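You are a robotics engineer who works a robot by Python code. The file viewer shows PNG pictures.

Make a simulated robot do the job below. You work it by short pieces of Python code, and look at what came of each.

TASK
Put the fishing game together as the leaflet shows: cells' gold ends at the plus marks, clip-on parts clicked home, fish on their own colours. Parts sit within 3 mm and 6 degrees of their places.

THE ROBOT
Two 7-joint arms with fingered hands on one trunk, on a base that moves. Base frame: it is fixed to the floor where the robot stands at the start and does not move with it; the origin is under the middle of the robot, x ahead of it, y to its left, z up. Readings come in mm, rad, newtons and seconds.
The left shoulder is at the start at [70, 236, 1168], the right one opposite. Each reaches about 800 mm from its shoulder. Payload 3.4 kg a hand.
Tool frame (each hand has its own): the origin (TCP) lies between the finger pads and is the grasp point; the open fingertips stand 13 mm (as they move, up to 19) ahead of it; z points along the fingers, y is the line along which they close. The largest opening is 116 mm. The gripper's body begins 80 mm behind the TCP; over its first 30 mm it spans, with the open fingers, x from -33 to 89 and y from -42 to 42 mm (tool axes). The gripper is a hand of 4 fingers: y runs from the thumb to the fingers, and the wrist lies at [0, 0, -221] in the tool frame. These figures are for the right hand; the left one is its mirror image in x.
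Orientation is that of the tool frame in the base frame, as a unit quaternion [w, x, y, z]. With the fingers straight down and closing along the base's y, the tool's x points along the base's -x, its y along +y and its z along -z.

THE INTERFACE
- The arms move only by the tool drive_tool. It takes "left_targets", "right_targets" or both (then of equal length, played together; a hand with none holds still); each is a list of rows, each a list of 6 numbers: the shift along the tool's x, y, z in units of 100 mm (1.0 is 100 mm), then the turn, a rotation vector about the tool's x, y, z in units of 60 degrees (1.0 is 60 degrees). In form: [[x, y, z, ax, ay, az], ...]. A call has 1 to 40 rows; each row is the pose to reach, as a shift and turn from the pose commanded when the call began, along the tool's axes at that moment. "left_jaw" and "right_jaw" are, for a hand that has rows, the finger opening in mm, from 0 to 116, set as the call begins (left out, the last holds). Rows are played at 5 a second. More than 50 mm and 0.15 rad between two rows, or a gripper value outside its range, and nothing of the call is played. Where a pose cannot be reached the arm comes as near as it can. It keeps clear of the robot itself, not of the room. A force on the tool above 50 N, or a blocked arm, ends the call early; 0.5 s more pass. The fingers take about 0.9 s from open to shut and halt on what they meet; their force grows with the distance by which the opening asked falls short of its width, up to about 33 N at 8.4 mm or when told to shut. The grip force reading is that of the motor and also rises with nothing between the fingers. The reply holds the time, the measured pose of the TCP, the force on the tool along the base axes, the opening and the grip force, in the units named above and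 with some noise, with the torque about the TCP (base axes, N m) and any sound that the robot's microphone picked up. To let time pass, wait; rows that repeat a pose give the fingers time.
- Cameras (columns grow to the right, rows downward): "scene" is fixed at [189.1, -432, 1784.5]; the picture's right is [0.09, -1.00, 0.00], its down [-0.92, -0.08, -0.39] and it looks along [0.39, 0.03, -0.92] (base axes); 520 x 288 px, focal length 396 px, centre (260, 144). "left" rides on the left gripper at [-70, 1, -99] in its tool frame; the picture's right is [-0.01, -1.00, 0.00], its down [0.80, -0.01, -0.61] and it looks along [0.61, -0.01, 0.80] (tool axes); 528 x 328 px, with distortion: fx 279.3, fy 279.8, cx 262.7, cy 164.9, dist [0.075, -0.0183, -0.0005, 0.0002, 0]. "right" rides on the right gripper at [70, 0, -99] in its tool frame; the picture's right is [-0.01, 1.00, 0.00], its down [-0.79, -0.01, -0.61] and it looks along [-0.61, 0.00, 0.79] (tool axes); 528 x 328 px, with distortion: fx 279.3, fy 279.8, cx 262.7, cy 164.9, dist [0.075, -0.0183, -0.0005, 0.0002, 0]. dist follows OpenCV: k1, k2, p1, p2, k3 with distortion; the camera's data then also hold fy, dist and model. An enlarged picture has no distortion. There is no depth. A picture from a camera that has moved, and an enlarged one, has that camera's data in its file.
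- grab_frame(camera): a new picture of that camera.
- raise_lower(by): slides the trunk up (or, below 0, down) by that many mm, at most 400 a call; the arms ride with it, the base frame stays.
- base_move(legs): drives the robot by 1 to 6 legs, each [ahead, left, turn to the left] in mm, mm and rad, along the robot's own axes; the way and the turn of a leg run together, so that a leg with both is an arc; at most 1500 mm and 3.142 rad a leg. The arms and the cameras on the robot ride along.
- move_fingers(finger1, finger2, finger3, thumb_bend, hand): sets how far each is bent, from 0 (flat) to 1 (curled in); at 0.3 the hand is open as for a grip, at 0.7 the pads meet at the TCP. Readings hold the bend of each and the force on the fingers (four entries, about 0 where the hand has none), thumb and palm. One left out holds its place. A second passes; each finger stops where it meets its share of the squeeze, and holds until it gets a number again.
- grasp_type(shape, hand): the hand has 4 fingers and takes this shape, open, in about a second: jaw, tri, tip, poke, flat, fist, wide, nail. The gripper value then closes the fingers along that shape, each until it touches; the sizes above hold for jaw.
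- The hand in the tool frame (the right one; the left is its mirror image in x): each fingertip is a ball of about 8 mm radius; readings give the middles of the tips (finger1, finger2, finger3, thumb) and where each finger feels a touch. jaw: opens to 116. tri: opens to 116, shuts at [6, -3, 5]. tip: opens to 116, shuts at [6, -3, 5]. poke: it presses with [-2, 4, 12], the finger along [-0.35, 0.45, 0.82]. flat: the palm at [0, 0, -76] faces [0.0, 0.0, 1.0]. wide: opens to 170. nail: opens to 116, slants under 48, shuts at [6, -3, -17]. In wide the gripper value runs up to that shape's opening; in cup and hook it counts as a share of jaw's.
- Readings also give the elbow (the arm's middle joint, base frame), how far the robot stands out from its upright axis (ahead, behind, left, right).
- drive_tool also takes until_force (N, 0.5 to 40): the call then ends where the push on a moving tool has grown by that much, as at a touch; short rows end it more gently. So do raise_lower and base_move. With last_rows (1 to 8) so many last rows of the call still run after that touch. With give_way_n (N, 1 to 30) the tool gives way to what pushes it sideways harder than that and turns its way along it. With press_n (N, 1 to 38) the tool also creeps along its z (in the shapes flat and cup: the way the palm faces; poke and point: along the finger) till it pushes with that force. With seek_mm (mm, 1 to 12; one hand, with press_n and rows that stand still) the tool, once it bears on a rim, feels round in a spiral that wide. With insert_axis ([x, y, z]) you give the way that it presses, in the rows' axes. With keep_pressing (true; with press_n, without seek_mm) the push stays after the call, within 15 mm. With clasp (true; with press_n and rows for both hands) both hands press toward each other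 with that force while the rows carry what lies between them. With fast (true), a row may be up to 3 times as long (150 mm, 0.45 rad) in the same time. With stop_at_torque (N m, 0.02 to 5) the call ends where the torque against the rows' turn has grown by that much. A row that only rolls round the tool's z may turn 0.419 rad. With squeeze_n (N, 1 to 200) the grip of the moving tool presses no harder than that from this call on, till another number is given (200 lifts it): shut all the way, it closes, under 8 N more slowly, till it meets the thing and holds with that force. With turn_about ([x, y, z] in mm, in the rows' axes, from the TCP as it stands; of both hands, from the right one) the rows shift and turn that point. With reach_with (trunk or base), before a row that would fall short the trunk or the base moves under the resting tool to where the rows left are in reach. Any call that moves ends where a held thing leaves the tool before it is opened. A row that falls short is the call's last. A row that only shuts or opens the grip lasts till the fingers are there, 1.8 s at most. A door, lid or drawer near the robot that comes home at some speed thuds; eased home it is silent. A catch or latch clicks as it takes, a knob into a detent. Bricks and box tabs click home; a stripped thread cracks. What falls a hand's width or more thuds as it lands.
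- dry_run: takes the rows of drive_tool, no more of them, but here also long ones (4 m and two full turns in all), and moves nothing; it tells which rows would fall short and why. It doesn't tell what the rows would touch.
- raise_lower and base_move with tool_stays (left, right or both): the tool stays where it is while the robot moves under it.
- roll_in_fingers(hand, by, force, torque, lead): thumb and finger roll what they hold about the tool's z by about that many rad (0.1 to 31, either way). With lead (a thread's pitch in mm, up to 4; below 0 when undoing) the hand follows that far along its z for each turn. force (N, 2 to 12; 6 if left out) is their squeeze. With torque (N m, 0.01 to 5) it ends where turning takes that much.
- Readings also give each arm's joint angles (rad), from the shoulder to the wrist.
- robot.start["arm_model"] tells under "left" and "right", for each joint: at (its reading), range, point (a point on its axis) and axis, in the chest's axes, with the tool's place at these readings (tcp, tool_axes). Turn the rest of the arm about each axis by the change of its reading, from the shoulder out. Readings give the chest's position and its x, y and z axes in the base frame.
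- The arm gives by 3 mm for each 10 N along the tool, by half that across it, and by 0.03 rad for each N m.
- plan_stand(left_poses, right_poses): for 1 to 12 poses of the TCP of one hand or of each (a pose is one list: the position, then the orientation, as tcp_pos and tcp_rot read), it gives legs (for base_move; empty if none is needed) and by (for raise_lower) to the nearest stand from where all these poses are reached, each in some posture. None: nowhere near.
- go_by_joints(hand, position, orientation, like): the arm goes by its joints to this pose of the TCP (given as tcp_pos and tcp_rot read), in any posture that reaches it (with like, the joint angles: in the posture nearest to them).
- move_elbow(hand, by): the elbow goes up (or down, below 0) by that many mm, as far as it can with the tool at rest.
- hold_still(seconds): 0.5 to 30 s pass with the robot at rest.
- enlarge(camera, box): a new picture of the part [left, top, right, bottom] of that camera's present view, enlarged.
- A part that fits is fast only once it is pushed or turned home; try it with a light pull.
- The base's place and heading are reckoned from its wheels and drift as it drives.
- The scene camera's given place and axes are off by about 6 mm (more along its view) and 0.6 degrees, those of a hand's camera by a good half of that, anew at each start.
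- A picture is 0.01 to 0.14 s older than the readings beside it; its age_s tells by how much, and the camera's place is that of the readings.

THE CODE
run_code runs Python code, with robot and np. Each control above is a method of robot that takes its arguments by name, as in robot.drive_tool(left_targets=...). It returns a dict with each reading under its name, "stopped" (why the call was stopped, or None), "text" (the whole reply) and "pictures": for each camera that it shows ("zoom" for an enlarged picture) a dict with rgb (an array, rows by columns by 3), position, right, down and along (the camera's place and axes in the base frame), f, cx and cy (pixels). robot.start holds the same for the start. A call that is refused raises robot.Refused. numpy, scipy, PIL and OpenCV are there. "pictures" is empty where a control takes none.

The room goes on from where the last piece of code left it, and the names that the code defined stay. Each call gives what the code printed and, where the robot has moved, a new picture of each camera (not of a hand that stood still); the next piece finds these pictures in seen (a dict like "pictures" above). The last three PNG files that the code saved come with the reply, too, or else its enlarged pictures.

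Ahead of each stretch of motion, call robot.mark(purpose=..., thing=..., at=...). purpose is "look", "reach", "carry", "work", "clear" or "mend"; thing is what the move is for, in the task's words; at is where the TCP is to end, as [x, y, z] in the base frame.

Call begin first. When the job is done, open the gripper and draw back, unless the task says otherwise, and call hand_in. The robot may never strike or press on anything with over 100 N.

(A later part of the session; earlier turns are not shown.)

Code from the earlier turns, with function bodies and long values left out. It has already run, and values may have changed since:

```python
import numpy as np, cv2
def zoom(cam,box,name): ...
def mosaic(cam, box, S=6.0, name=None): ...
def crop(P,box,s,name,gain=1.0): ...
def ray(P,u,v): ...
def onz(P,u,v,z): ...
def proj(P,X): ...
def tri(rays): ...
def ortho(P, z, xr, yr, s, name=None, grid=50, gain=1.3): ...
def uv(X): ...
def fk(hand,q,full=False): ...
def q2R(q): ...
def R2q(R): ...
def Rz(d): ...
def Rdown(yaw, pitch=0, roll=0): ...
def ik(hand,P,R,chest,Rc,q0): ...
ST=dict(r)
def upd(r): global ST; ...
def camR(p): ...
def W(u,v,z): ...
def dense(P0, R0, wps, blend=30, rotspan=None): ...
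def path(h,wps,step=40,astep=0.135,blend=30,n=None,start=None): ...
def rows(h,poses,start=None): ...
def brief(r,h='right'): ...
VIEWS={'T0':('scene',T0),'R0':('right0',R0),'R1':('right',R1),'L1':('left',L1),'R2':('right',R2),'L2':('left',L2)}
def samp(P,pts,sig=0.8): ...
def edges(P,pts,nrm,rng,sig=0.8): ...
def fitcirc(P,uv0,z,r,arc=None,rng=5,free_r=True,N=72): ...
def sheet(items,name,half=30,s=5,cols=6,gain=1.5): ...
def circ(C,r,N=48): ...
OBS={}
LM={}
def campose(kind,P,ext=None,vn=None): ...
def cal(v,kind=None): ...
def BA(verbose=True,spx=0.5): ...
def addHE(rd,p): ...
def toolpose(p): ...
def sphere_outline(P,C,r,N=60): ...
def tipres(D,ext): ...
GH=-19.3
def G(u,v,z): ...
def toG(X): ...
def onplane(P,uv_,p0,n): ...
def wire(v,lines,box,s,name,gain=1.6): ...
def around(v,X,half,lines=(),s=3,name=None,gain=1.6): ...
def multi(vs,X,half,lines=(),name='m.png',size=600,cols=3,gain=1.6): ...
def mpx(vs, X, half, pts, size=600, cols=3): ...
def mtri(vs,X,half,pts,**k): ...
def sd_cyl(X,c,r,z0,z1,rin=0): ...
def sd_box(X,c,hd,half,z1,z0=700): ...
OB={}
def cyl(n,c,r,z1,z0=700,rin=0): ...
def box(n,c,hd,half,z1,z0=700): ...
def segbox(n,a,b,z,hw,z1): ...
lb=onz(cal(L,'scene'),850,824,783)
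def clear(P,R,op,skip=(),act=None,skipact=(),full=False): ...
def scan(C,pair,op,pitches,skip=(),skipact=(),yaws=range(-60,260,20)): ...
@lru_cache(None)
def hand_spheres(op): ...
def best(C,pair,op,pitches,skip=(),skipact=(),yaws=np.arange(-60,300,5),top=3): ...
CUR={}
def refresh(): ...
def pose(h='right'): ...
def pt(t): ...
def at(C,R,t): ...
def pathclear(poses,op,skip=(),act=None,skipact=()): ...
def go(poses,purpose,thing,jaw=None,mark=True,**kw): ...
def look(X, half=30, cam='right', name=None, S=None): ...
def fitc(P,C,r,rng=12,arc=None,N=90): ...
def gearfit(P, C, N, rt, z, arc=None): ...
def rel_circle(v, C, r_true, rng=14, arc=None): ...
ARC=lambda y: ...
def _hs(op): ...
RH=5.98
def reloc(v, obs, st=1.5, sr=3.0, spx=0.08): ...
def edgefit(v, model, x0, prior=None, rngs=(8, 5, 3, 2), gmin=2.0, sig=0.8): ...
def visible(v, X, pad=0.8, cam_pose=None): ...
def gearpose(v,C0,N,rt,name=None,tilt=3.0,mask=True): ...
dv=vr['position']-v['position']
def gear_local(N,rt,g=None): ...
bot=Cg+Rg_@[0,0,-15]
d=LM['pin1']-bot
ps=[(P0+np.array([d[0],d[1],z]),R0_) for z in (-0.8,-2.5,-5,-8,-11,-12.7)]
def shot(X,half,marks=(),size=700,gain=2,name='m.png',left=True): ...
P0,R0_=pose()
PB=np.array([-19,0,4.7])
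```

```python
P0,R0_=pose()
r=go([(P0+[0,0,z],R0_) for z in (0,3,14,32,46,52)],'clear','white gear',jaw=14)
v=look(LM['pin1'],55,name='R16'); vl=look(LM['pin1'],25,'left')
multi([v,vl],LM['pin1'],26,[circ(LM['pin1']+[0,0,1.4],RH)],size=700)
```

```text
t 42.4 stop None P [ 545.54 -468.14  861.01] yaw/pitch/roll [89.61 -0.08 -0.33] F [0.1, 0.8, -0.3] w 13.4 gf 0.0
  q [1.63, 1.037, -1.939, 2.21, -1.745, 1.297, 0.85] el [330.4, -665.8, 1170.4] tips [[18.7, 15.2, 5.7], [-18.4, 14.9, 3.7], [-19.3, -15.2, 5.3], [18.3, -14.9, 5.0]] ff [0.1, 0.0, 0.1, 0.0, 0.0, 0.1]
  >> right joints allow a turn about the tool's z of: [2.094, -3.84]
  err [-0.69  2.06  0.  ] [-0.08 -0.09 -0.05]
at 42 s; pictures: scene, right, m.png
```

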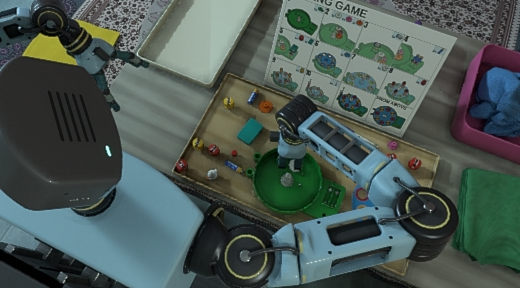

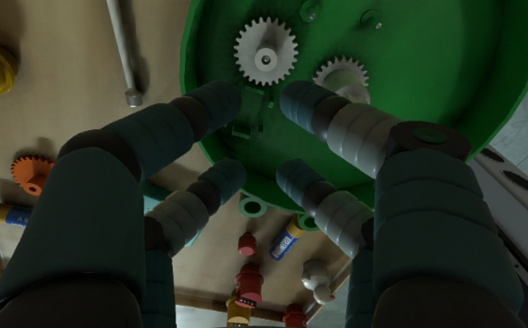

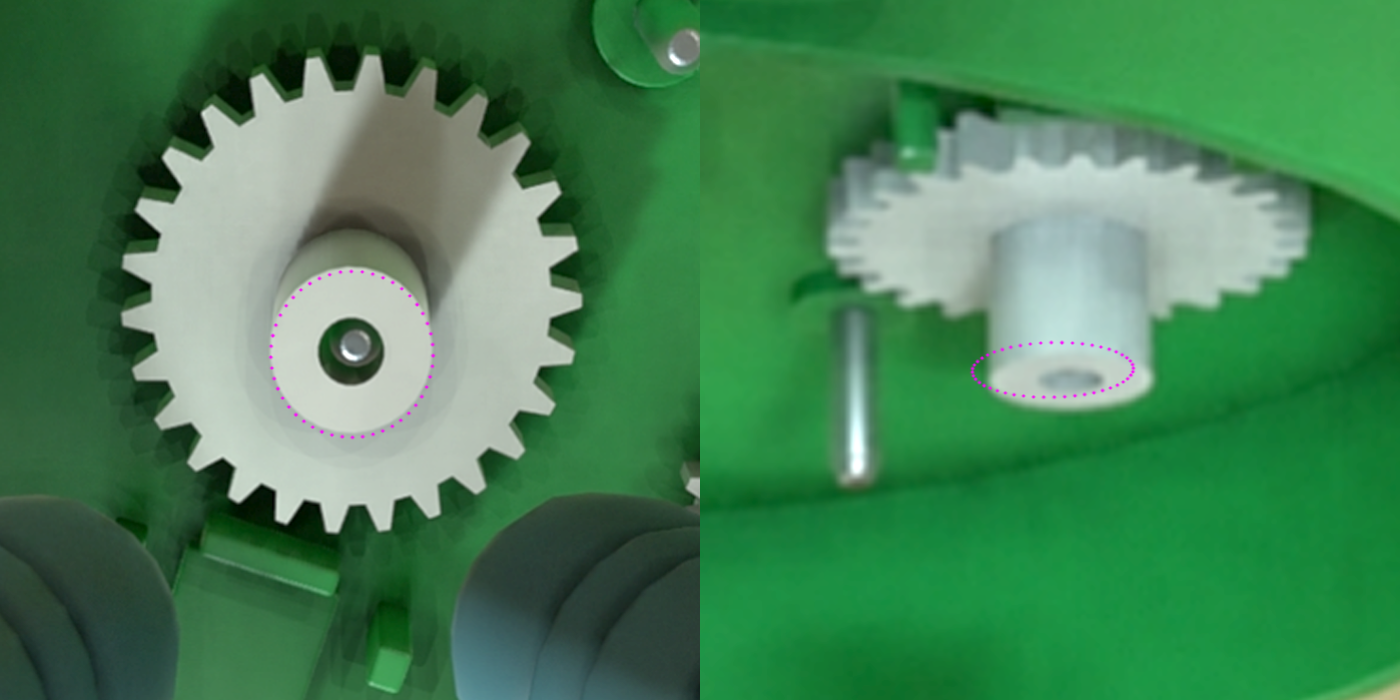

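```python
Cg,Rg_,x,e=gearpose(v,LM['pin1']+[0,-.3,1.2],26,18.0,None,mask=False); print(x,e); PH={'white':x[5]}
P0,R0_=pose(); Rg=Rdown(160,-30); Ck=LM['pink'].copy()
ps=path('right',[at(Ck+Rz(GH)@[-12,10,62],Rg,PB),at(Ck+[0,0,20],Rg,PB)],step=40,blend=30)
print(len(ps),pathclear(ps,18)); print(robot.dry_run(right_targets=rows('right',ps))['text'])
r=go(ps,'reach','pink gear',jaw=18)
v=look(Ck,40,name='R17'); Cw,e,C_=rel_circle(v,Ck,RH,rng=24); print(Cw,C_,e,'rel',Cw-pt(PB))
multi([v],Ck,36,[circ(Cw,RH)],size=700)
```

```text
[ 543.76 -487.61  805.72    0.24   -0.29    1.47] 0.17320094103368608
13 (15.0, 'pinkhub', 'Bt')
every row is in reach
right fingertips at the last pose, as now bent (base frame): [[656.0, -775.0, 841.0], [625.0, -763.0, 823.0], [636.0, -735.0, 822.0], [667.0, -746.0, 841.0]]
t 45.6 stop None P [ 644.55 -756.02  835.62] yaw/pitch/roll [160.05 -30.05  -0.26] F [-0.2, 0.7, 0.0] w 16.8 gf 0.0
  q [1.611, 1.264, -2.053, 1.571, -1.808, 0.634, -1.103] el [267.0, -676.7, 1159.0] tips [[18.5, 16.9, 5.2], [-18.5, 17.1, 5.2], [-18.5, -16.7, 4.7], [19.0, -17.1, 4.5]] ff [0.0, 0.0, 0.0, 0.0, 0.0, 0.1]
  >> right joints allow a turn about the tool's z of: [4.014, -1.92]
  err [ 3.2  -2.15  0.71] [ 0.2  -0.12  0.18]
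[ 626.29 -747.59  803.53] [ 625.93 -747.4   801.34] 0.9024197591864822 rel [ -5.03   3.6  -18.5 ]
at 46 s; pictures: scene, right, m.png
```

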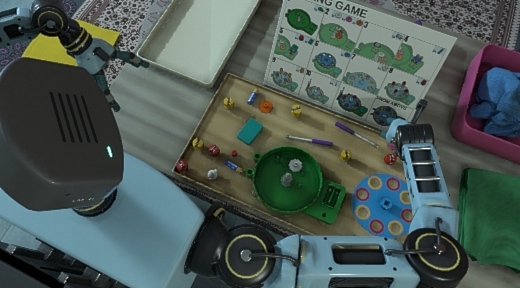

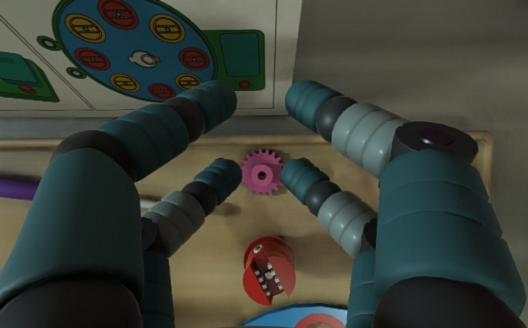

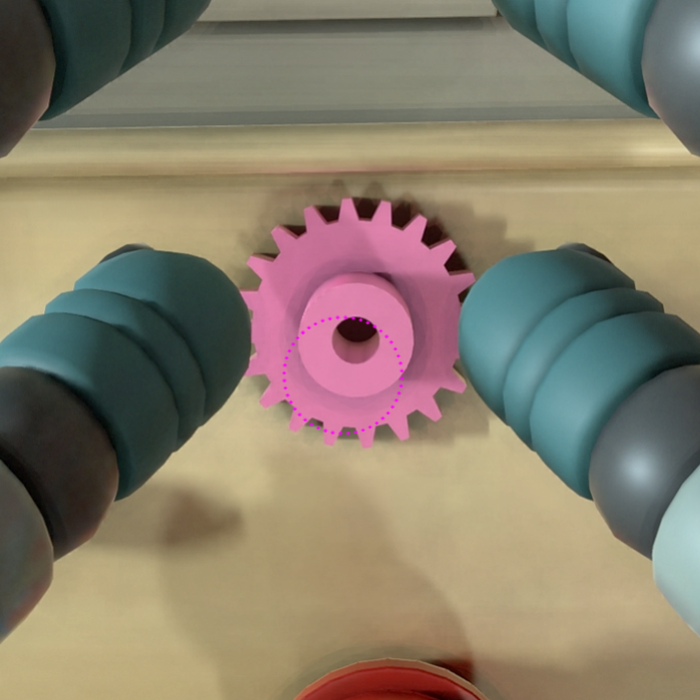

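```python
def mpt(v,X,half,p,z,size=700):
    (P,q),=mpx([v],X,half,[p],size=size); return onz(P,*q,z)
C0=mpt(v,Ck,36,(356,340),801.3)
C0,e,C_=rel_circle(v,C0,RH,rng=6); print(C0,e)
for rt in (14.1,14.25,14.4):
    Cg,Rg_,x,e=gearpose(v,C0,20,rt,'m.png',tilt=0.01); print(rt,x,e)
```

```text
[ 628.78 -749.82  800.18] 0.19894009760164408
14.1 [ 628.65 -749.74  799.26    0.01   -0.      2.61] 0.20724738049576186
14.25 [ 628.46 -749.64  797.89    0.     -0.01    2.59] 0.3204744277586824
14.4 [ 628.26 -749.54  796.54    0.     -0.01    2.6 ] 0.49991753353301277
at 46 s; pictures: m.png
```

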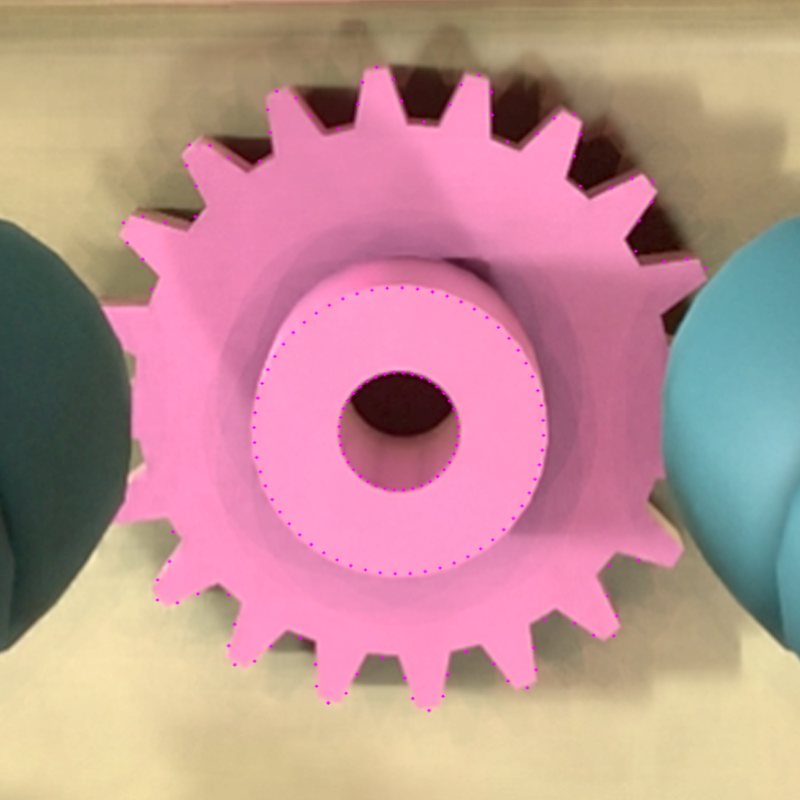

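```python
Cw,Rg_,x,e=gearpose(v,C0,20,14.0,None,tilt=0.01); print(x,e); PH['pink']=x[5]
P0,R0_=pose(); d=Cw-[0,0,2.5]-pt(PB); print(d)
ps=[(P0+d*np.array([a,a,b]),R0_) for a,b in ((0.6,0.25),(1,0.6),(1,0.85),(1,0.97),(1,1))]
r=go(ps,'reach','pink gear')
v=look(Cw,18,name='R18'); C1,e,C_=rel_circle(v,pt(PB)+[0,0,2.5],RH,rng=8); C1,_,x,e=gearpose(v,C1,20,14.0,'m.png',tilt=0.01); print(x,e,'rel',C1-pt(PB))
```

```text
[ 628.77 -749.8   800.15    0.01   -0.      2.61] 0.2021031315932188
[ -2.54   1.39 -24.38]
t 46.8 stop None P [ 640.97 -754.29  811.01] yaw/pitch/roll [159.87 -30.09  -0.28] F [-0.7, -1.0, -0.5] w 16.8 gf 0.1
  q [1.55, 1.237, -2.066, 1.545, -1.843, 0.567, -1.065] el [272.8, -678.5, 1153.6] tips [[18.5, 16.9, 5.2], [-18.5, 17.1, 5.2], [-18.5, -16.7, 4.7], [19.0, -17.1, 4.5]] ff [0.0, 0.0, 0.1, 0.1, 0.1, 0.0]
  >> right joints allow a turn about the tool's z of: [4.014, -1.92]
  err [-1.04  0.33 -0.22] [-0.   -0.05 -0.17]
[ 628.94 -750.06  801.7     0.     -0.06    2.55] 0.24140500668060816 rel [ 1.18 -0.64  4.29]
at 47 s; pictures: scene, right, m.png
```

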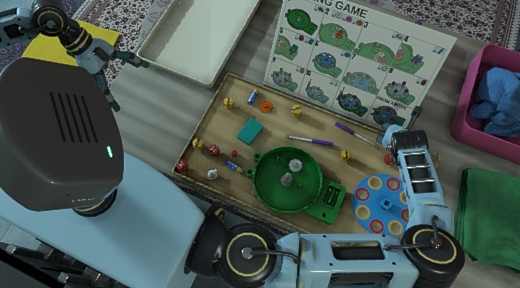

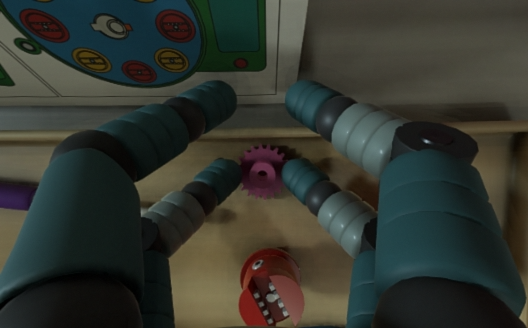

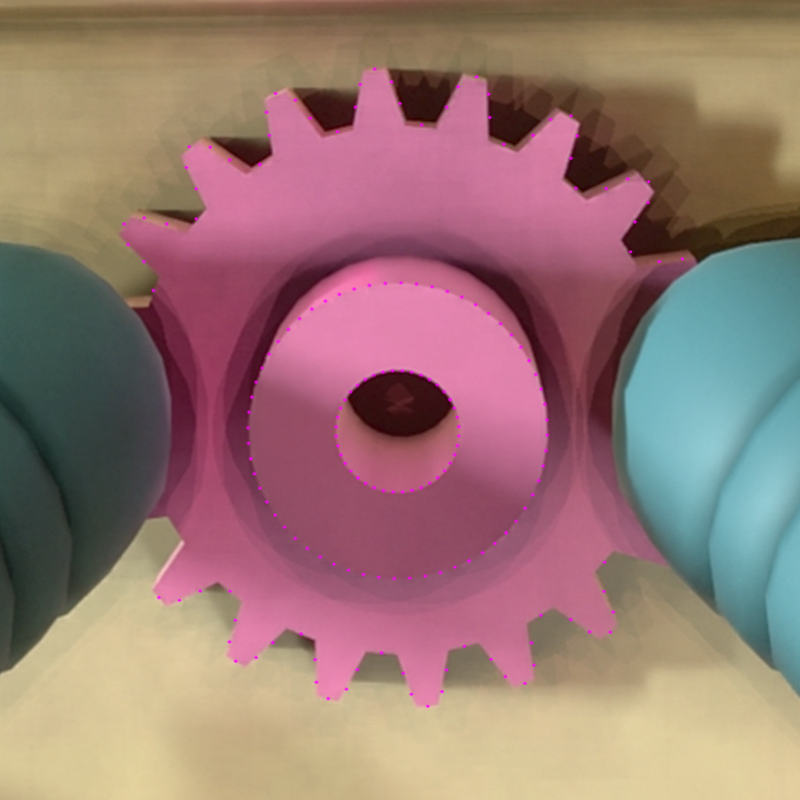

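```python
P0,R0_=pose(); d=C1-[0,0,2.6]-pt(PB)
r=go([(P0+d,R0_)]*2,'reach','pink gear')
v=look(Cw,18,name='R18'); C1,e,C_=rel_circle(v,pt(PB)+[0,0,2.5],RH,rng=10); C1,_,x,e=gearpose(v,C1,20,14.0,None,tilt=0.01); print(x,e,'rel',C1-pt(PB))
d=C1-[0,0,2.6]-pt(PB)
if np.linalg.norm(d)<1.3:
    P0,R0_=pose()
    r=go([(P0+d,R0_)]*6,'reach','pink gear',jaw=0,squeeze_n=5)
    v=look(Cw,18,name='R19'); C1,_,x,e=gearpose(v,pt(PB)+[0,0,2.5],20,14.0,'m.png'); print(x,e,'rel',C1-pt(PB))
```

```text
t 47.6 stop None P [ 642.2  -754.23  811.03] yaw/pitch/roll [159.96 -29.98  -0.21] F [-0.2, 0.7, 0.5] w 16.8 gf 0.0
  q [1.553, 1.237, -2.063, 1.541, -1.836, 0.572, -1.073] el [272.8, -678.5, 1153.6] tips [[18.5, 16.9, 5.2], [-18.5, 17.1, 5.2], [-18.5, -16.7, 4.7], [19.0, -17.1, 4.5]] ff [0.0, 0.1, 0.0, 0.1, 0.0, 0.1]
  >> right joints allow a turn about the tool's z of: [4.014, -1.92]
  err [ 0.05  0.7  -1.67] [-0.01  0.13  0.05]
[ 629.52 -749.25  800.34    0.01   -0.02    2.61] 0.24138647287498935 rel [0.56 0.12 2.87]
t 49.3 stop None P [ 642.15 -754.33  811.22] yaw/pitch/roll [159.94 -30.    -0.22] F [0.4, 0.0, 0.0] w 1.8 gf 4.6
  q [1.553, 1.237, -2.063, 1.543, -1.836, 0.572, -1.072] el [272.8, -676.7, 1152.9] tips [[19.1, 6.7, 4.8], [-19.2, 10.8, 4.9], [-19.0, -12.6, 4.5], [18.3, -5.5, 4.6]] ff [0.1, 5.8, 5.8, 0.1, 0.1, 0.0]
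  >> right_touch: [-, [-19.6, 5.4, 4.6], [-17.5, -6.0, 5.0], -]
  >> right joints allow a turn about the tool's z of: [4.014, -1.92]
  err [-0.61 -0.23 -0.08] [-0.   -0.02 -0.01]
[ 629.34 -749.47  800.53   -0.13   -0.04   11.76] 0.2680828859438687 rel [0.43 0.01 2.87]
at 49 s; pictures: scene, right, m.png
```

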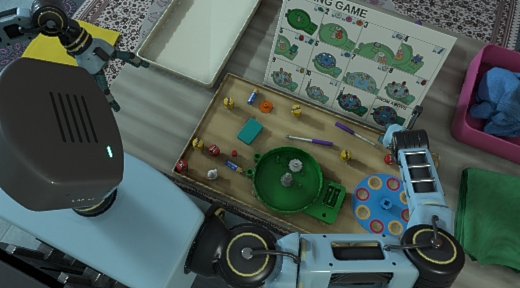

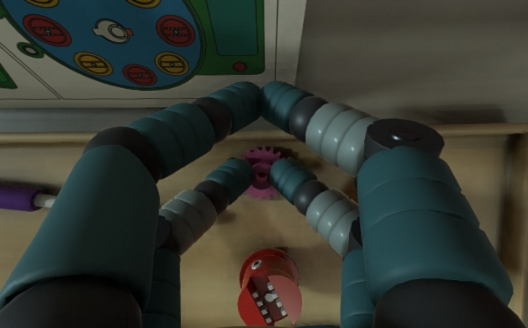

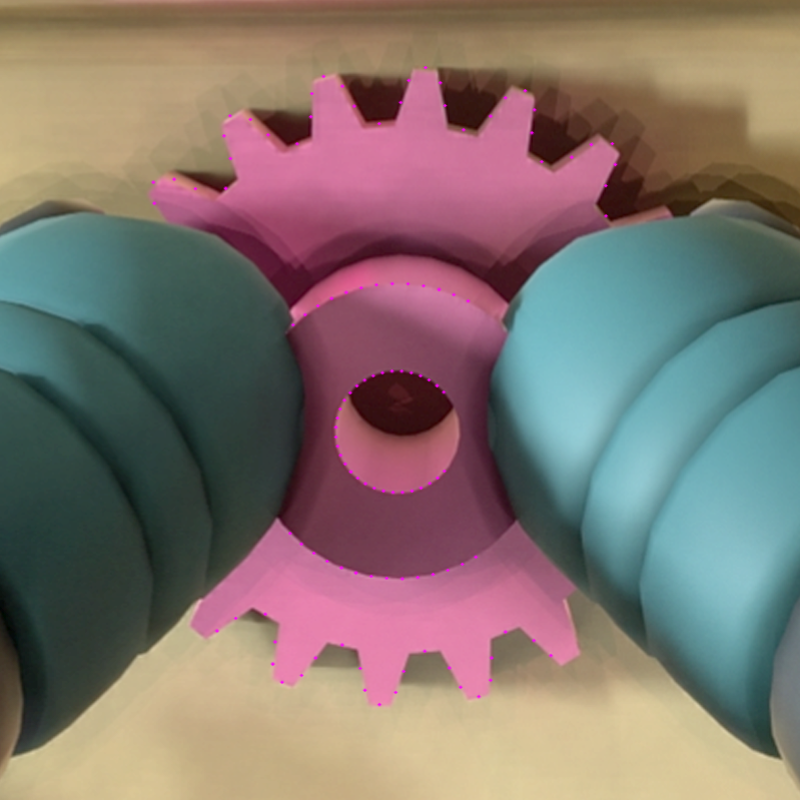

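```python
P0,R0_=pose(); hub_t=R0_.T@(C1-P0); print(hub_t)
for k in ('pink','pinkhub'): OB.pop(k,None)
r=go([(P0+[0,0,z],R0_) for z in (3,10,16)],'carry','pink gear')
ff=ST['right_finger forces']
if min(ff[1],ff[2])>3:
    P0,R0_=pose(); Rp=Rdown(87,-30); tgt=LM['pin2']+[0,0,21]
    ps=path('right',[(P0+Rz(GH)@[-8,5,42],R0_),at(tgt+[0,0,34],Rp,hub_t),at(tgt,Rp,hub_t)],step=36,blend=[24,22])
    print(len(ps),pathclear(ps,(0,8)),[toG(P+R@hub_t).round(0).tolist() for P,R in ps])
    r=go(ps,'carry','pink gear')
    R20=mosaic('right',[130,60,440,310],5,'m.png'); VIEWS['R20']=('right',R20)
```

```text
[-17.22  -0.16   2.41]
t 50.4 stop None P [ 643.26 -754.78  827.11] yaw/pitch/roll [160.07 -30.07  -0.17] F [-0.3, 0.5, -0.6] w 1.8 gf 5.1
  q [1.581, 1.264, -2.046, 1.573, -1.831, 0.616, -1.086] el [269.3, -674.3, 1156.1] tips [[19.1, 6.7, 4.8], [-19.2, 10.8, 4.9], [-19.0, -12.6, 4.5], [18.3, -5.5, 4.6]] ff [0.1, 5.7, 5.8, 0.1, 0.0, 0.1]
  >> right_touch: [-, [-19.5, 5.4, 5.0], [-17.6, -6.4, 5.5], -]
  >> right joints allow a turn about the tool's z of: [4.014, -1.92]
  err [ 1.11 -0.45 -0.11] [-0.06 -0.05  0.1 ]
13 (8.8, 'spin2', 'Bf') [[213.0, -221.0, 834.0], [199.0, -209.0, 857.0], [181.0, -189.0, 859.0], [162.0, -169.0, 859.0], [144.0, -150.0, 859.0], [125.0, -130.0, 859.0], [107.0, -110.0, 859.0], [89.0, -91.0, 859.0], [71.0, -71.0, 859.0], [53.0, -52.0, 860.0], [38.0, -35.0, 856.0], [33.0, -30.0, 836.0], [33.0, -30.0, 826.0]]
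t 53.5 stop None P [ 518.54 -519.56  837.39] yaw/pitch/roll [ 87.24 -30.2    0.46] F [-0.4, 0.7, 0.7] w 1.6 gf 4.2
  q [1.447, 0.867, -1.957, 2.229, -2.152, 1.735, 1.157] el [368.3, -648.2, 1138.7] tips [[19.1, 6.7, 4.8], [-19.2, 10.8, 4.9], [-18.2, -11.0, 4.9], [18.3, -5.5, 4.6]] ff [0.0, 5.7, 5.7, 0.2, 0.1, 0.0]
  >> right_touch: [-, [-18.8, 4.7, 5.5], [-18.0, -5.8, 5.1], -]
  >> right joints allow a turn about the tool's z of: [1.92, -4.363]
  err [-1.67  1.09  0.91] [-0.18  0.4   0.01]
at 53 s; pictures: scene, right, m.png
```

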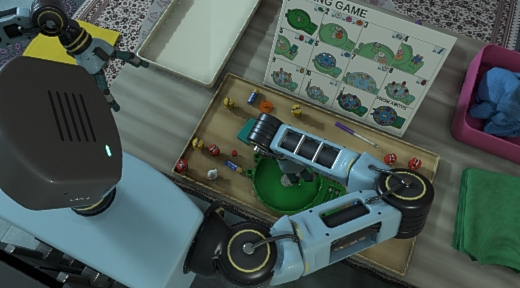

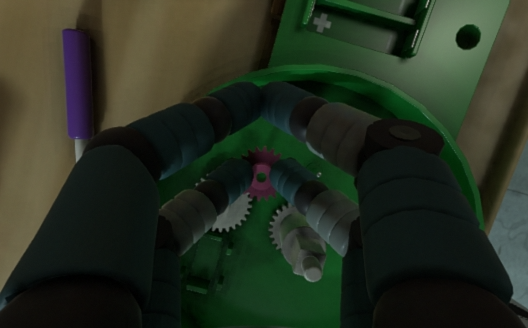

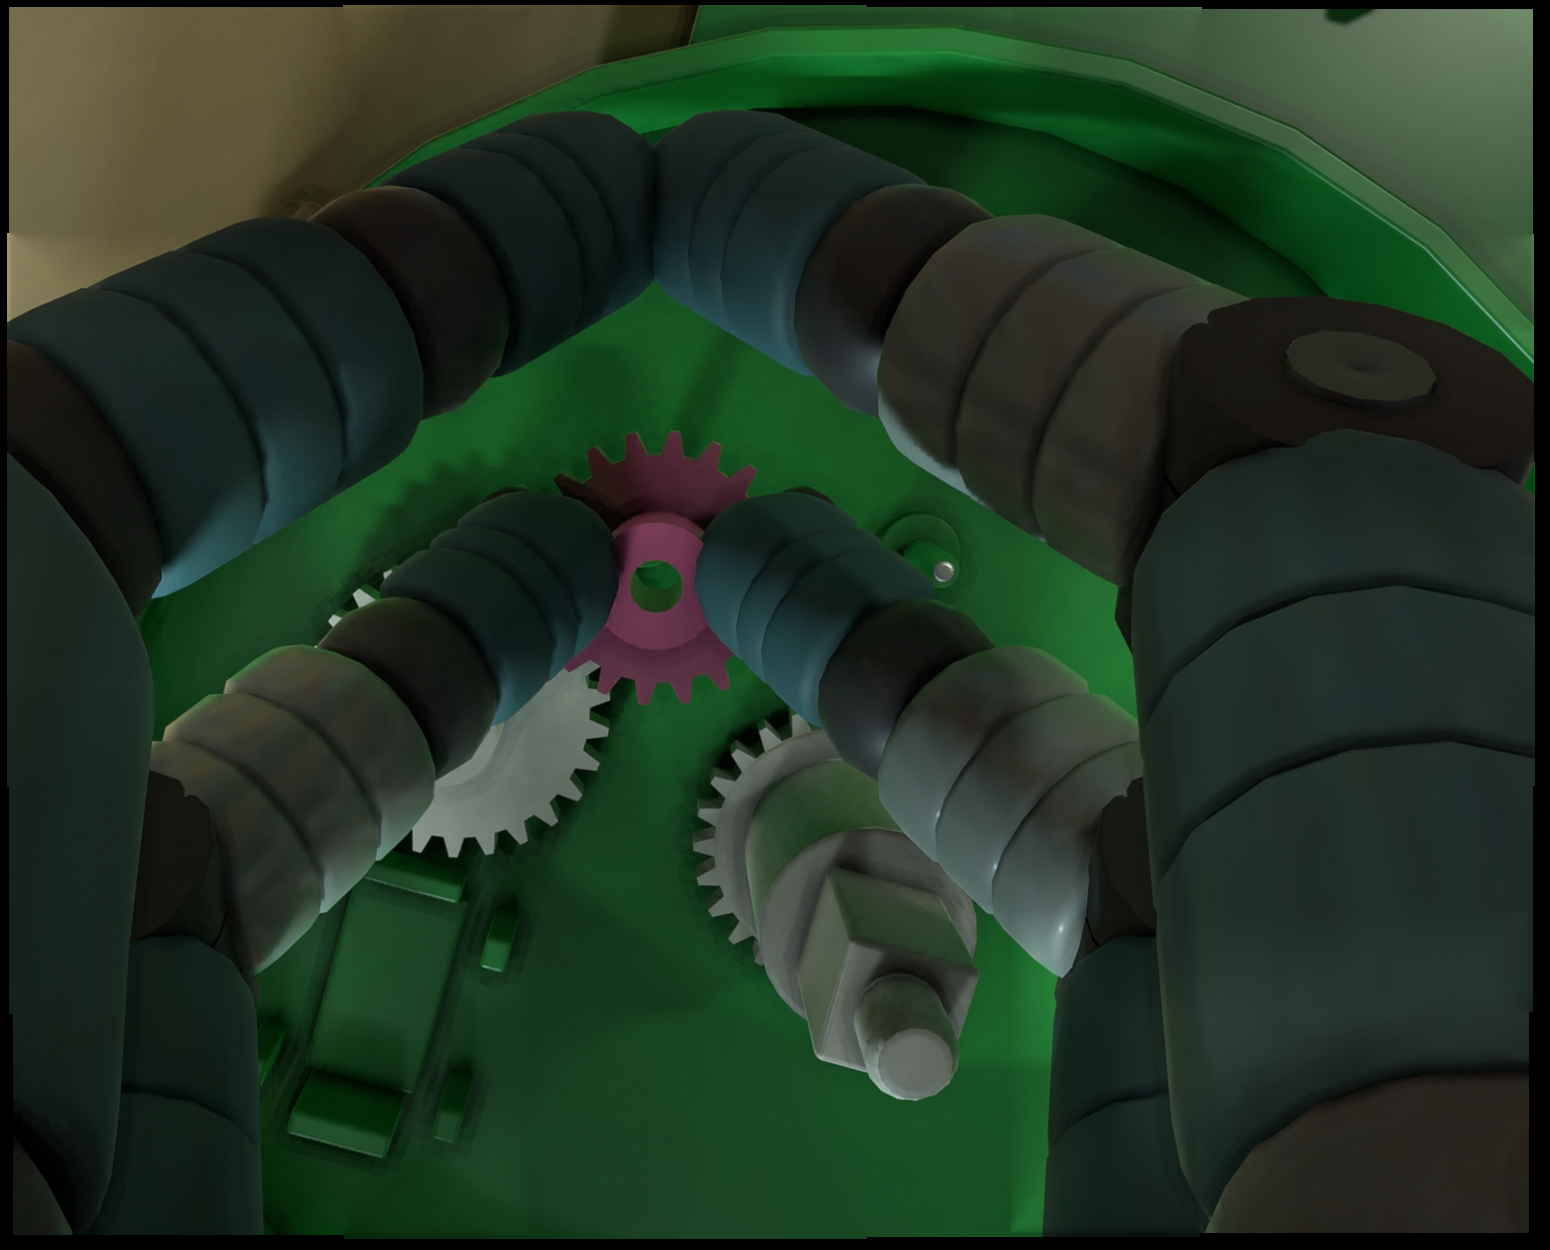

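```python
R20=mosaic('right',[200,0,500,300],5); VIEWS['R20']=('right',R20); v=cal('R20')
def plusfit(v,X,rng=12):
    # plus mark centre by its bright blob
    c=proj(v,X); sc=v['f']/((X-v['position'])@v['along']); h=int(7.5*sc); x0,y0=int(c[0]-h),int(c[1]-h)
    im=v['rgb'][max(y0,0):y0+2*h,max(x0,0):x0+2*h].astype(float); m=(im[...,0]/(im[...,1]+8)>0.6).astype(np.uint8)
    n,lab,st,ce=cv2.connectedComponentsWithStats(m); i=1+np.argmax(st[1:,4]); return ce[i]+[max(x0,0)+.5,max(y0,0)+.5]
obs=[];items=[]
for k,rr in (('pin3',1.1),('spin',3.0)):
    C,r_,e=fitc(v,LM[k],rr,rng=10); print(k,C-LM[k],r_,e); items.append((k,v,proj(v,C),proj(v,circ(C,r_,24)))); OBS[(k,'R20')]=proj(v,C); obs.append((LM[k],proj(v,C)))
c=plusfit(v,LM['plus1']); items.append(('plus1',v,c)); 
sheet(items,'s.png',half=60,s=4,cols=3,gain=2.2)
print(onz(v,*c,LM['plus1'][2])-LM['plus1'])
```

```text
pin3 [ 0.14 -0.36  0.  ] 1.1093005186553486 0.10001733621375411
spin [-0.15 -0.75  0.  ] 3.085190558680941 0.4105160835955371
[0.49 0.27 0.  ]
at 53 s; pictures: s.png
```

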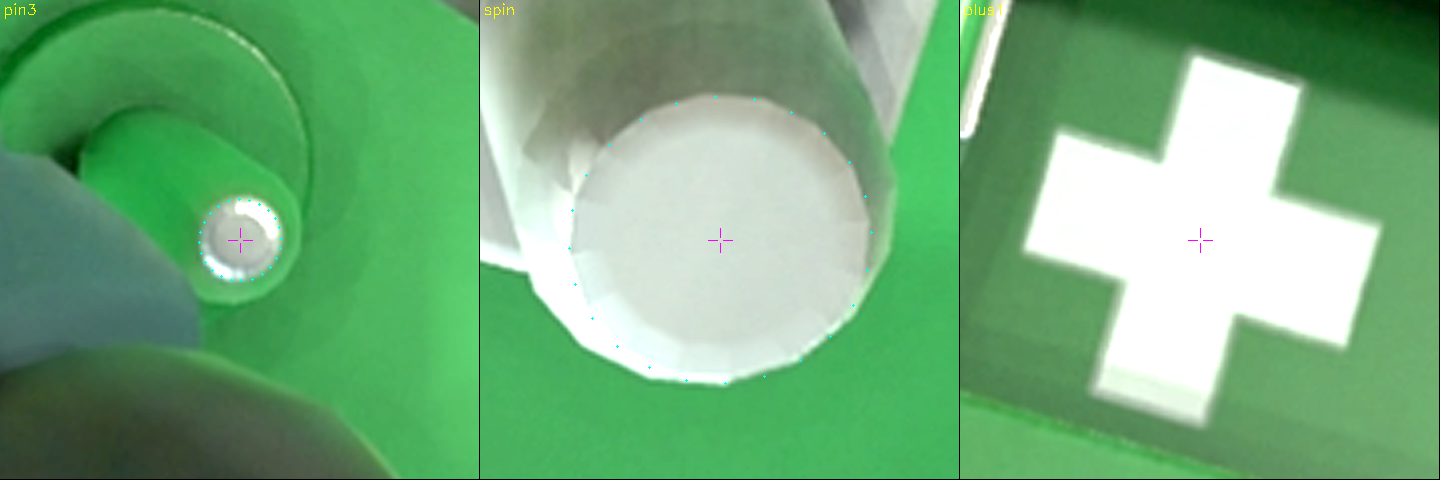

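```python
obs.append((LM['plus1'],c)); OBS[('plus1','R20')]=c
vr=reloc(v,obs); dv=vr['position']-v['position']
C,r_,e=fitc(vr,pt(hub_t)+dv,2.46,rng=8)
Cg,Rg_,x,e=gearpose(vr,C,20,14.0,'m.png'); print(x,e)
bot=Cg+Rg_@[0,0,-15]; print('bottom-pin',bot-LM['pin2']); P0,R0_=pose(); print('hub in tool',R0_.T@(Cg-dv-P0))
d=LM['pin2']-bot; zs=d[2]-14.1
print([(z,clear(P0+dv+[d[0],d[1],z],R0_,(0,8),('pin2',),'B',('bowlfloor',)),clear(P0+dv+[d[0],d[1],z],R0_,14,('pin2',),'B',('bowlfloor',))) for z in (zs+4,zs+2,zs)])
```

```text
reloc [ 0.3   0.15  1.15 -0.68  1.94 -3.75] res(sig) [ 0.09  0.08 -0.34 -0.01  0.23 -0.06]
[ 519.62 -505.75  827.55    0.43    1.03    7.96] 0.21538004216459905
bottom-pin [-1.75  1.33  7.77]
hub in tool [-17.35  -0.14   2.62]
[(np.float64(-17.874010934132436), (4.7, 'Pwhite', 'Bt'), (3.0, 'wall', 'At')), (np.float64(-19.874010934132436), (2.8, 'Pwhite', 'Bt'), (2.1, 'wall', 'At')), (np.float64(-21.874010934132436), (1.0, 'Pwhite', 'Bt'), (0.4, 'wall', 'At'))]
at 53 s; pictures: m.png
```

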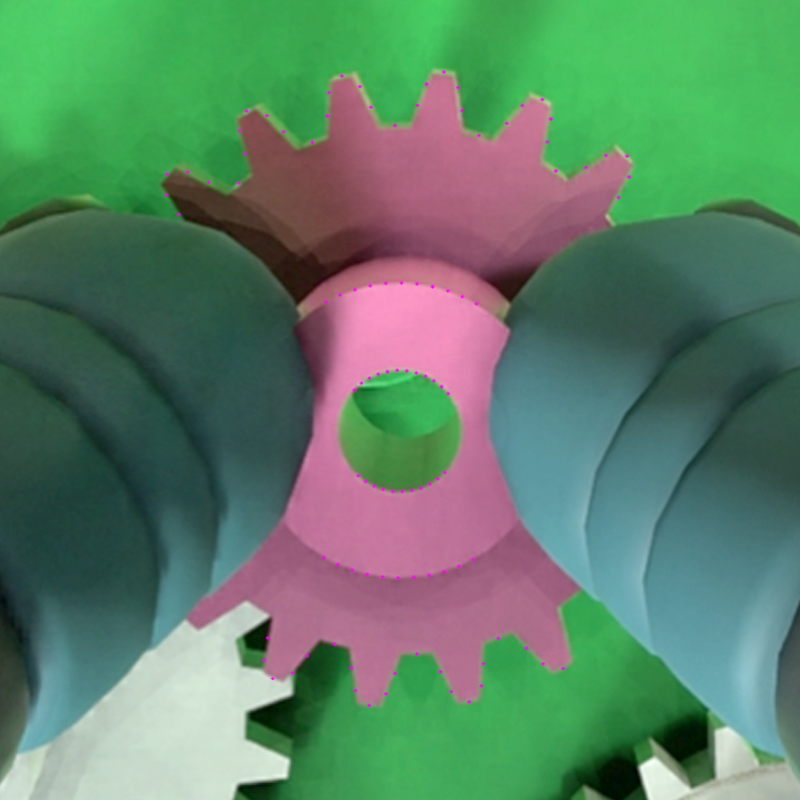

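```python
def quickloc(keys):
    # enlarged views of the landmarks, then the corrected pose offset for this instant
    obs=[]; v0=cal(CUR['p'],'right')
    for k in keys:
        v=look(LM[k],9 if k.startswith('pin') else 12)
        if k.startswith('plus'): c=plusfit(v,LM[k])
        else:
            rr={'pin':1.1,'spi':3.05,'hol':6.3,'kho':RK[0]}[k[:3]]
            # coarse search for the best start
            bestc=None
            for dx in np.arange(-3,3.1,0.6):
                for dy in np.arange(-3,3.1,0.6):
                    Cc=LM[k]+[dx,dy,0]; a=samp(v,proj(v,circ(Cc,rr*0.7 if rr<4 else rr-0.7,24))[None],1.5)[0]; b=samp(v,proj(v,circ(Cc,rr+0.55,24))[None],1.5)[0]
                    sc=np.median(np.linalg.norm(a-b,axis=1))
                    if bestc is None or sc>bestc[0]: bestc=(sc,Cc)
            C,r_,e=fitc(v,bestc[1],rr,rng=7); c=proj(v,C); print('  ',k,C-LM[k],round(r_,2),round(e,2))
        o,dd=ray(v,*c); obs.append((LM[k],proj(v0,o+dd*100)))
    v0=dict(v0); vr=reloc(v0,obs)
    Q=np.array([vr['right'],vr['down'],vr['along']]).T@np.array([v0['right'],v0['down'],v0['along']])
    CUR['fix']=(Q,vr['position']-Q@v0['position']); return CUR['fix']
RK=[5.0]
def fixv(v):
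    Q,t=CUR['fix']; P=dict(v); P.update(position=Q@v['position']+t,right=Q@v['right'],down=Q@v['down'],along=Q@v['along']); return P
def fixp(X): Q,t=CUR['fix']; return Q@X+t
hub_t=R0_.T@(Cg-dv-P0); H0=pt(hub_t); R1_=Rz(2.9)@R0_
ps=[at(H0+[d[0]*a,d[1]*a,z],R1_,hub_t) for a,z in ((0.7,-2),(1,-4.5),(1,-5.3))]
r=go(ps,'carry','pink gear')
quickloc(['pin3','spin','plus1'])
vr=fixv(look(pt(hub_t),18)); C,r_,e=fitc(vr,fixp(pt(hub_t)),2.46,rng=8)
Cg,Rg_,x,e=gearpose(vr,C,20,14.0,'m.png'); print(x,e)
bot=Cg+Rg_@[0,0,-15]; d=LM['pin2']-bot; print('pin-bottom',d)
if np.hypot(*d[:2])<1.5 and e<0.4:
    P0,R0_=pose(); zs=d[2]-11.5
    r=go([(P0+[d[0],d[1],z],R0_) for z in (-0.7,zs*0.25,zs*0.5,zs*0.75,zs*0.93,zs)],'carry','pink gear',until_force=4)
    vs=shot(LM['pin2'],26,left=False)
```

```text
t 54.4 stop None P [ 521.7  -520.75  833.18] yaw/pitch/roll [ 90.11 -30.23   0.45] F [0.3, -0.8, -0.3] w 1.6 gf 4.9
  q [1.445, 0.871, -1.974, 2.231, -2.189, 1.714, 1.117] el [368.0, -649.0, 1134.9] tips [[19.1, 6.7, 4.8], [-19.2, 10.8, 4.9], [-18.2, -11.0, 4.9], [18.3, -5.5, 4.6]] ff [0.0, 5.7, 5.8, 0.0, 0.1, 0.1]
  >> right_touch: [-, [-19.7, 5.5, 5.4], [-17.9, -5.4, 4.7], -]
  >> right joints allow a turn about the tool's z of: [2.094, -4.363]
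  err [0.72 0.16 1.09] [-0.04 -0.   -0.03]
   pin3 [ 0.81 -0.5   0.  ] 1.12 0.14
   spin [ 0.53 -0.71  0.  ] 3.08 0.27
reloc [-0.47  0.35  0.59 -0.67  2.09 -4.18] res(sig) [-0.02 -0.03 -0.28  0.02  0.3   0.02]
[ 521.3  -506.71  822.77    0.3     1.     10.82] 0.24163570507962964
pin-bottom [ 0.06 -0.35 -3.  ]
t 55.9 stop None P [ 521.17 -521.7   818.08] yaw/pitch/roll [ 90.13 -30.21   0.47] F [-0.4, 0.1, 0.8] w 1.7 gf 5.8
  q [1.415, 0.857, -1.991, 2.197, -2.22, 1.688, 1.122] el [370.5, -644.2, 1131.0] tips [[19.1, 6.7, 4.8], [-19.2, 10.8, 4.9], [-18.2, -11.0, 4.9], [18.3, -5.5, 4.6]] ff [0.0, 5.9, 5.8, 0.0, 0.0, 0.0]
  >> right_touch: [-, [-19.3, 4.6, 5.0], [-18.1, -5.0, 5.1], -]
  >> right joints allow a turn about the tool's z of: [2.269, -4.363]
  err [-0.59 -0.6  -0.6 ] [0.02 0.01 0.01]
at 56 s; pictures: scene, right, m.png
```

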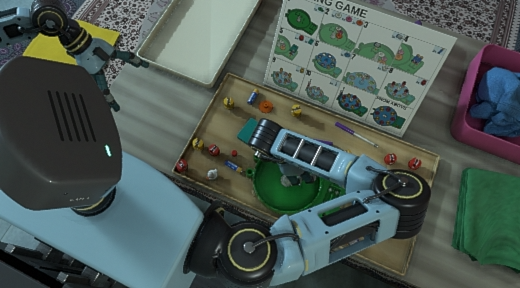

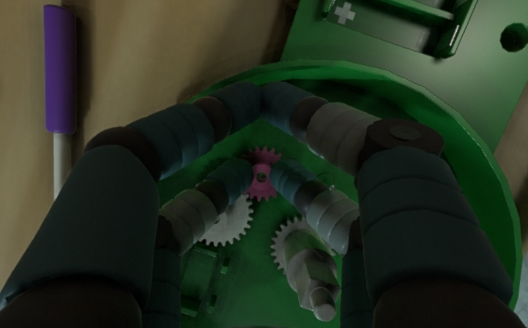

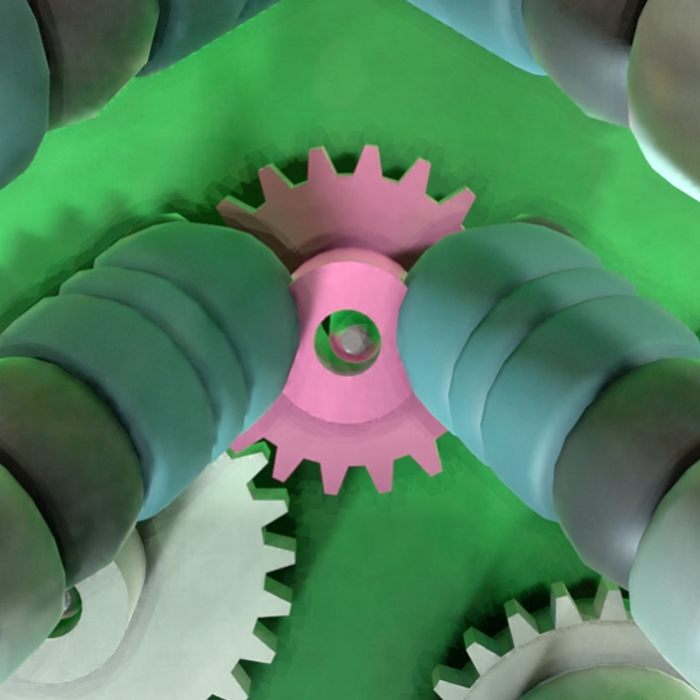

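```python
P0,R0_=pose()
r=go([(P0+[0,0,z],R0_) for z in (0,3,14,32,46,52)],'clear','pink gear',jaw=13.5)
v=look(G(20,-15,800),60,name='R21')
around(v,G(20,-15,800),55,[circ(LM['pin2']+[0,0,0.9],RH)],1000,'m.png',2)
cyl('Ppink',LM['pin2'],14,794.8); cyl('Ppinkhub',LM['pin2'],6,805.8)
for dz in (2,5,8):
    C=LM['pin3']*[1,1,0]+[0,0,804+dz]; print(dz)
    best(C,'B',(0,8),(0,-4),skip=('pin3',),skipact=('bowlfloor','spingear'),top=4);best(C,'B',13.5,(0,-4),skip=('pin3',),skipact=('bowlfloor','spingear'),top=4)
```

```text
t 58.2 stop None P [ 520.12 -520.56  868.92] yaw/pitch/roll [ 90.22 -30.     0.43] F [-0.1, 0.8, -0.2] w 13.9 gf 0.1
  q [1.548, 0.909, -1.941, 2.302, -2.086, 1.765, 1.096] el [361.3, -652.0, 1151.7] tips [[18.9, 15.5, 4.6], [-18.8, 15.5, 3.7], [-19.5, -15.2, 5.4], [18.9, -14.6, 5.1]] ff [0.0, 0.0, 0.0, 0.0, 0.0, 0.0]
  >> right joints allow a turn about the tool's z of: [2.094, -4.189]
  err [-1.05  1.13 -1.16] [ 0.21 -0.03  0.12]
2
B 0 [(125, 2.1, 'wall', 'At'), (20, 1.7, 'wall', 'At'), (-50, 0.3, 'spin2', 'Bf'), (200, -2.9, 'spin2', 'Af')]
B -4 [(120, 3.1, 'spin1', 'Bf'), (25, 2.7, 'wall', 'At'), (-45, -0.4, 'spin2', 'Bf'), (70, -2.0, 'deck', 'At')]
B 0 [(-50, -0.2, 'spin1', 'Bf'), (130, -0.3, 'wall', 'At'), (15, -0.7, 'wall', 'At'), (70, -3.3, 'deck', 'At')]
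B -4 [(125, 0.5, 'wall', 'At'), (20, 0.1, 'wall', 'At'), (-50, -0.7, 'spin2', 'Af'), (70, -2.1, 'deck', 'At')]
5
B 0 [(125, 3.0, 'spin2', 'Bf'), (20, 2.9, 'wall', 'At'), (-50, 0.3, 'spin2', 'Bf'), (70, -1.9, 'deck', 'At')]
B -4 [(120, 3.8, 'spin2', 'Bf'), (25, 3.7, 'wall', 'At'), (70, -0.1, 'deck', 'At'), (-45, -0.4, 'spin2', 'Bf')]
B 0 [(-50, 0.4, 'spin2', 'Bf'), (130, 0.4, 'spin2', 'Bf'), (15, 0.3, 'wall', 'At'), (70, -1.9, 'deck', 'At')]
B -4 [(125, 1.3, 'spin2', 'Bf'), (20, 1.0, 'wall', 'At'), (70, -0.2, 'deck', 'At'), (-45, -0.4, 'spin2', 'Bf')]
8
B 0 [(20, 4.1, 'wall', 'At'), (120, 3.8, 'wall', 'At'), (-50, 0.4, 'spin2', 'Bf'), (70, 0.3, 'deck', 'At')]
B -4 [(25, 4.7, 'wall', 'At'), (115, 4.4, 'wall', 'At'), (70, 1.0, 'deck', 'At'), (-50, 0.2, 'spin2', 'Af')]
B 0 [(15, 1.5, 'wall', 'At'), (125, 1.2, 'wall', 'At'), (-50, 0.5, 'spin2', 'Bf'), (70, 0.2, 'deck', 'At')]
B -4 [(20, 2.0, 'wall', 'At'), (120, 1.8, 'wall', 'At'), (70, 1.0, 'deck', 'At'), (190, 0.2, 'Ppinkhub', 'At')]
at 58 s; pictures: scene, right, m.png
```

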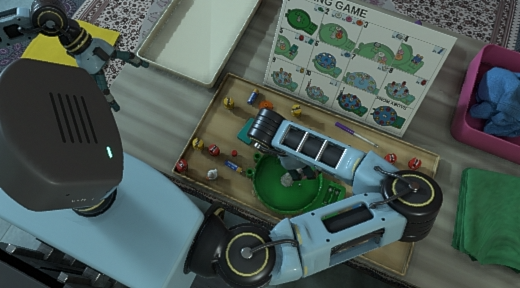

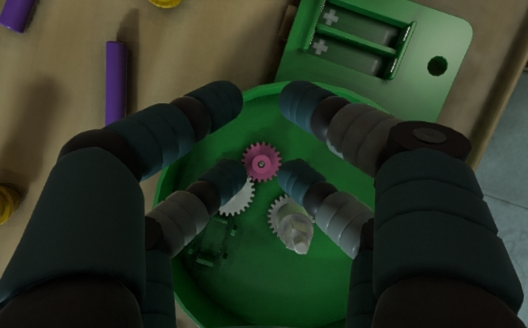

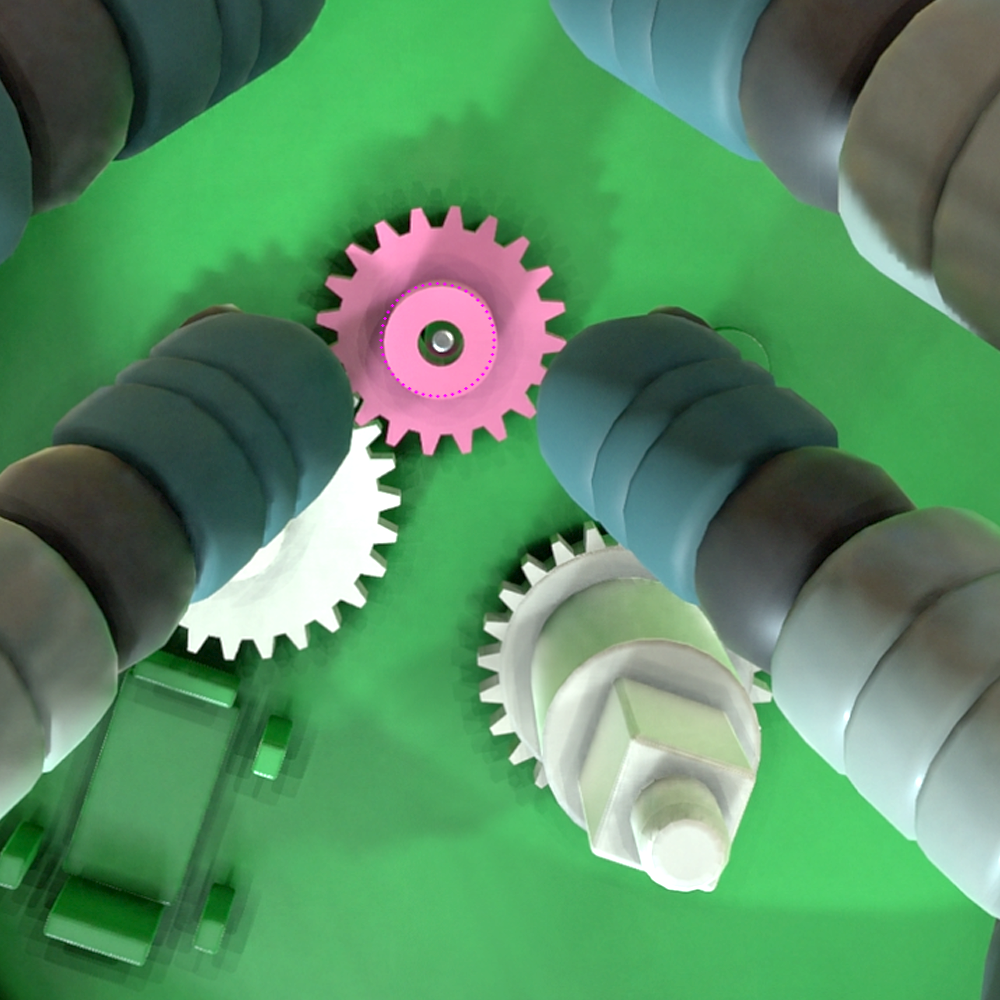

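```python
Cg,Rg_,x,e=gearpose(v,LM['pin2']+[0,0,0.9],20,14.0,None); print(x,e); PH['pink']=x[5]
P0,R0_=pose(); Rg=Rdown(65,-2); Ck=LM['orange'].copy()
ps=path('right',[at(Ck+Rz(GH)@[-10,-12,50],Rg,PB),at(Ck+[0,0,15],Rg,PB)],step=40,blend=30)
print(len(ps),pathclear(ps,18)); print(robot.dry_run(right_targets=rows('right',ps))['text'])
r=go(ps,'reach','orange gear',jaw=17)
v=look(Ck,32,name='R22')
multi([v],Ck,30,[circ(Ck,RH)],size=700)
```

```text
[ 520.74 -506.73  806.56    0.01   -0.2    11.47] 0.2237786269738354
8 (10.8, 'orangehub', 'Bt')
every row is in reach
right fingertips at the last pose, as now bent (base frame): [[688.0, -422.0, 820.0], [704.0, -388.0, 820.0], [731.0, -401.0, 819.0], [715.0, -435.0, 820.0]]
t 60.4 stop None P [ 708.91 -410.15  823.28] yaw/pitch/roll [65.17 -1.85 -0.06] F [-0.3, 0.4, 0.6] w 17.6 gf 0.1
  q [1.347, 0.422, -1.639, 1.429, -1.77, 1.412, 1.119] el [462.2, -569.7, 1110.1] tips [[18.9, 15.9, 5.2], [-18.3, 17.3, 3.9], [-19.3, -17.3, 5.4], [19.0, -17.1, 4.6]] ff [0.1, 0.0, 0.0, 0.1, 0.0, 0.1]
  >> right joints allow a turn about the tool's z of: [1.92, -4.014]
  err [1.52 0.72 1.58] [ 0.11 -0.12  0.17]
at 60 s; pictures: scene, right, m.png
```

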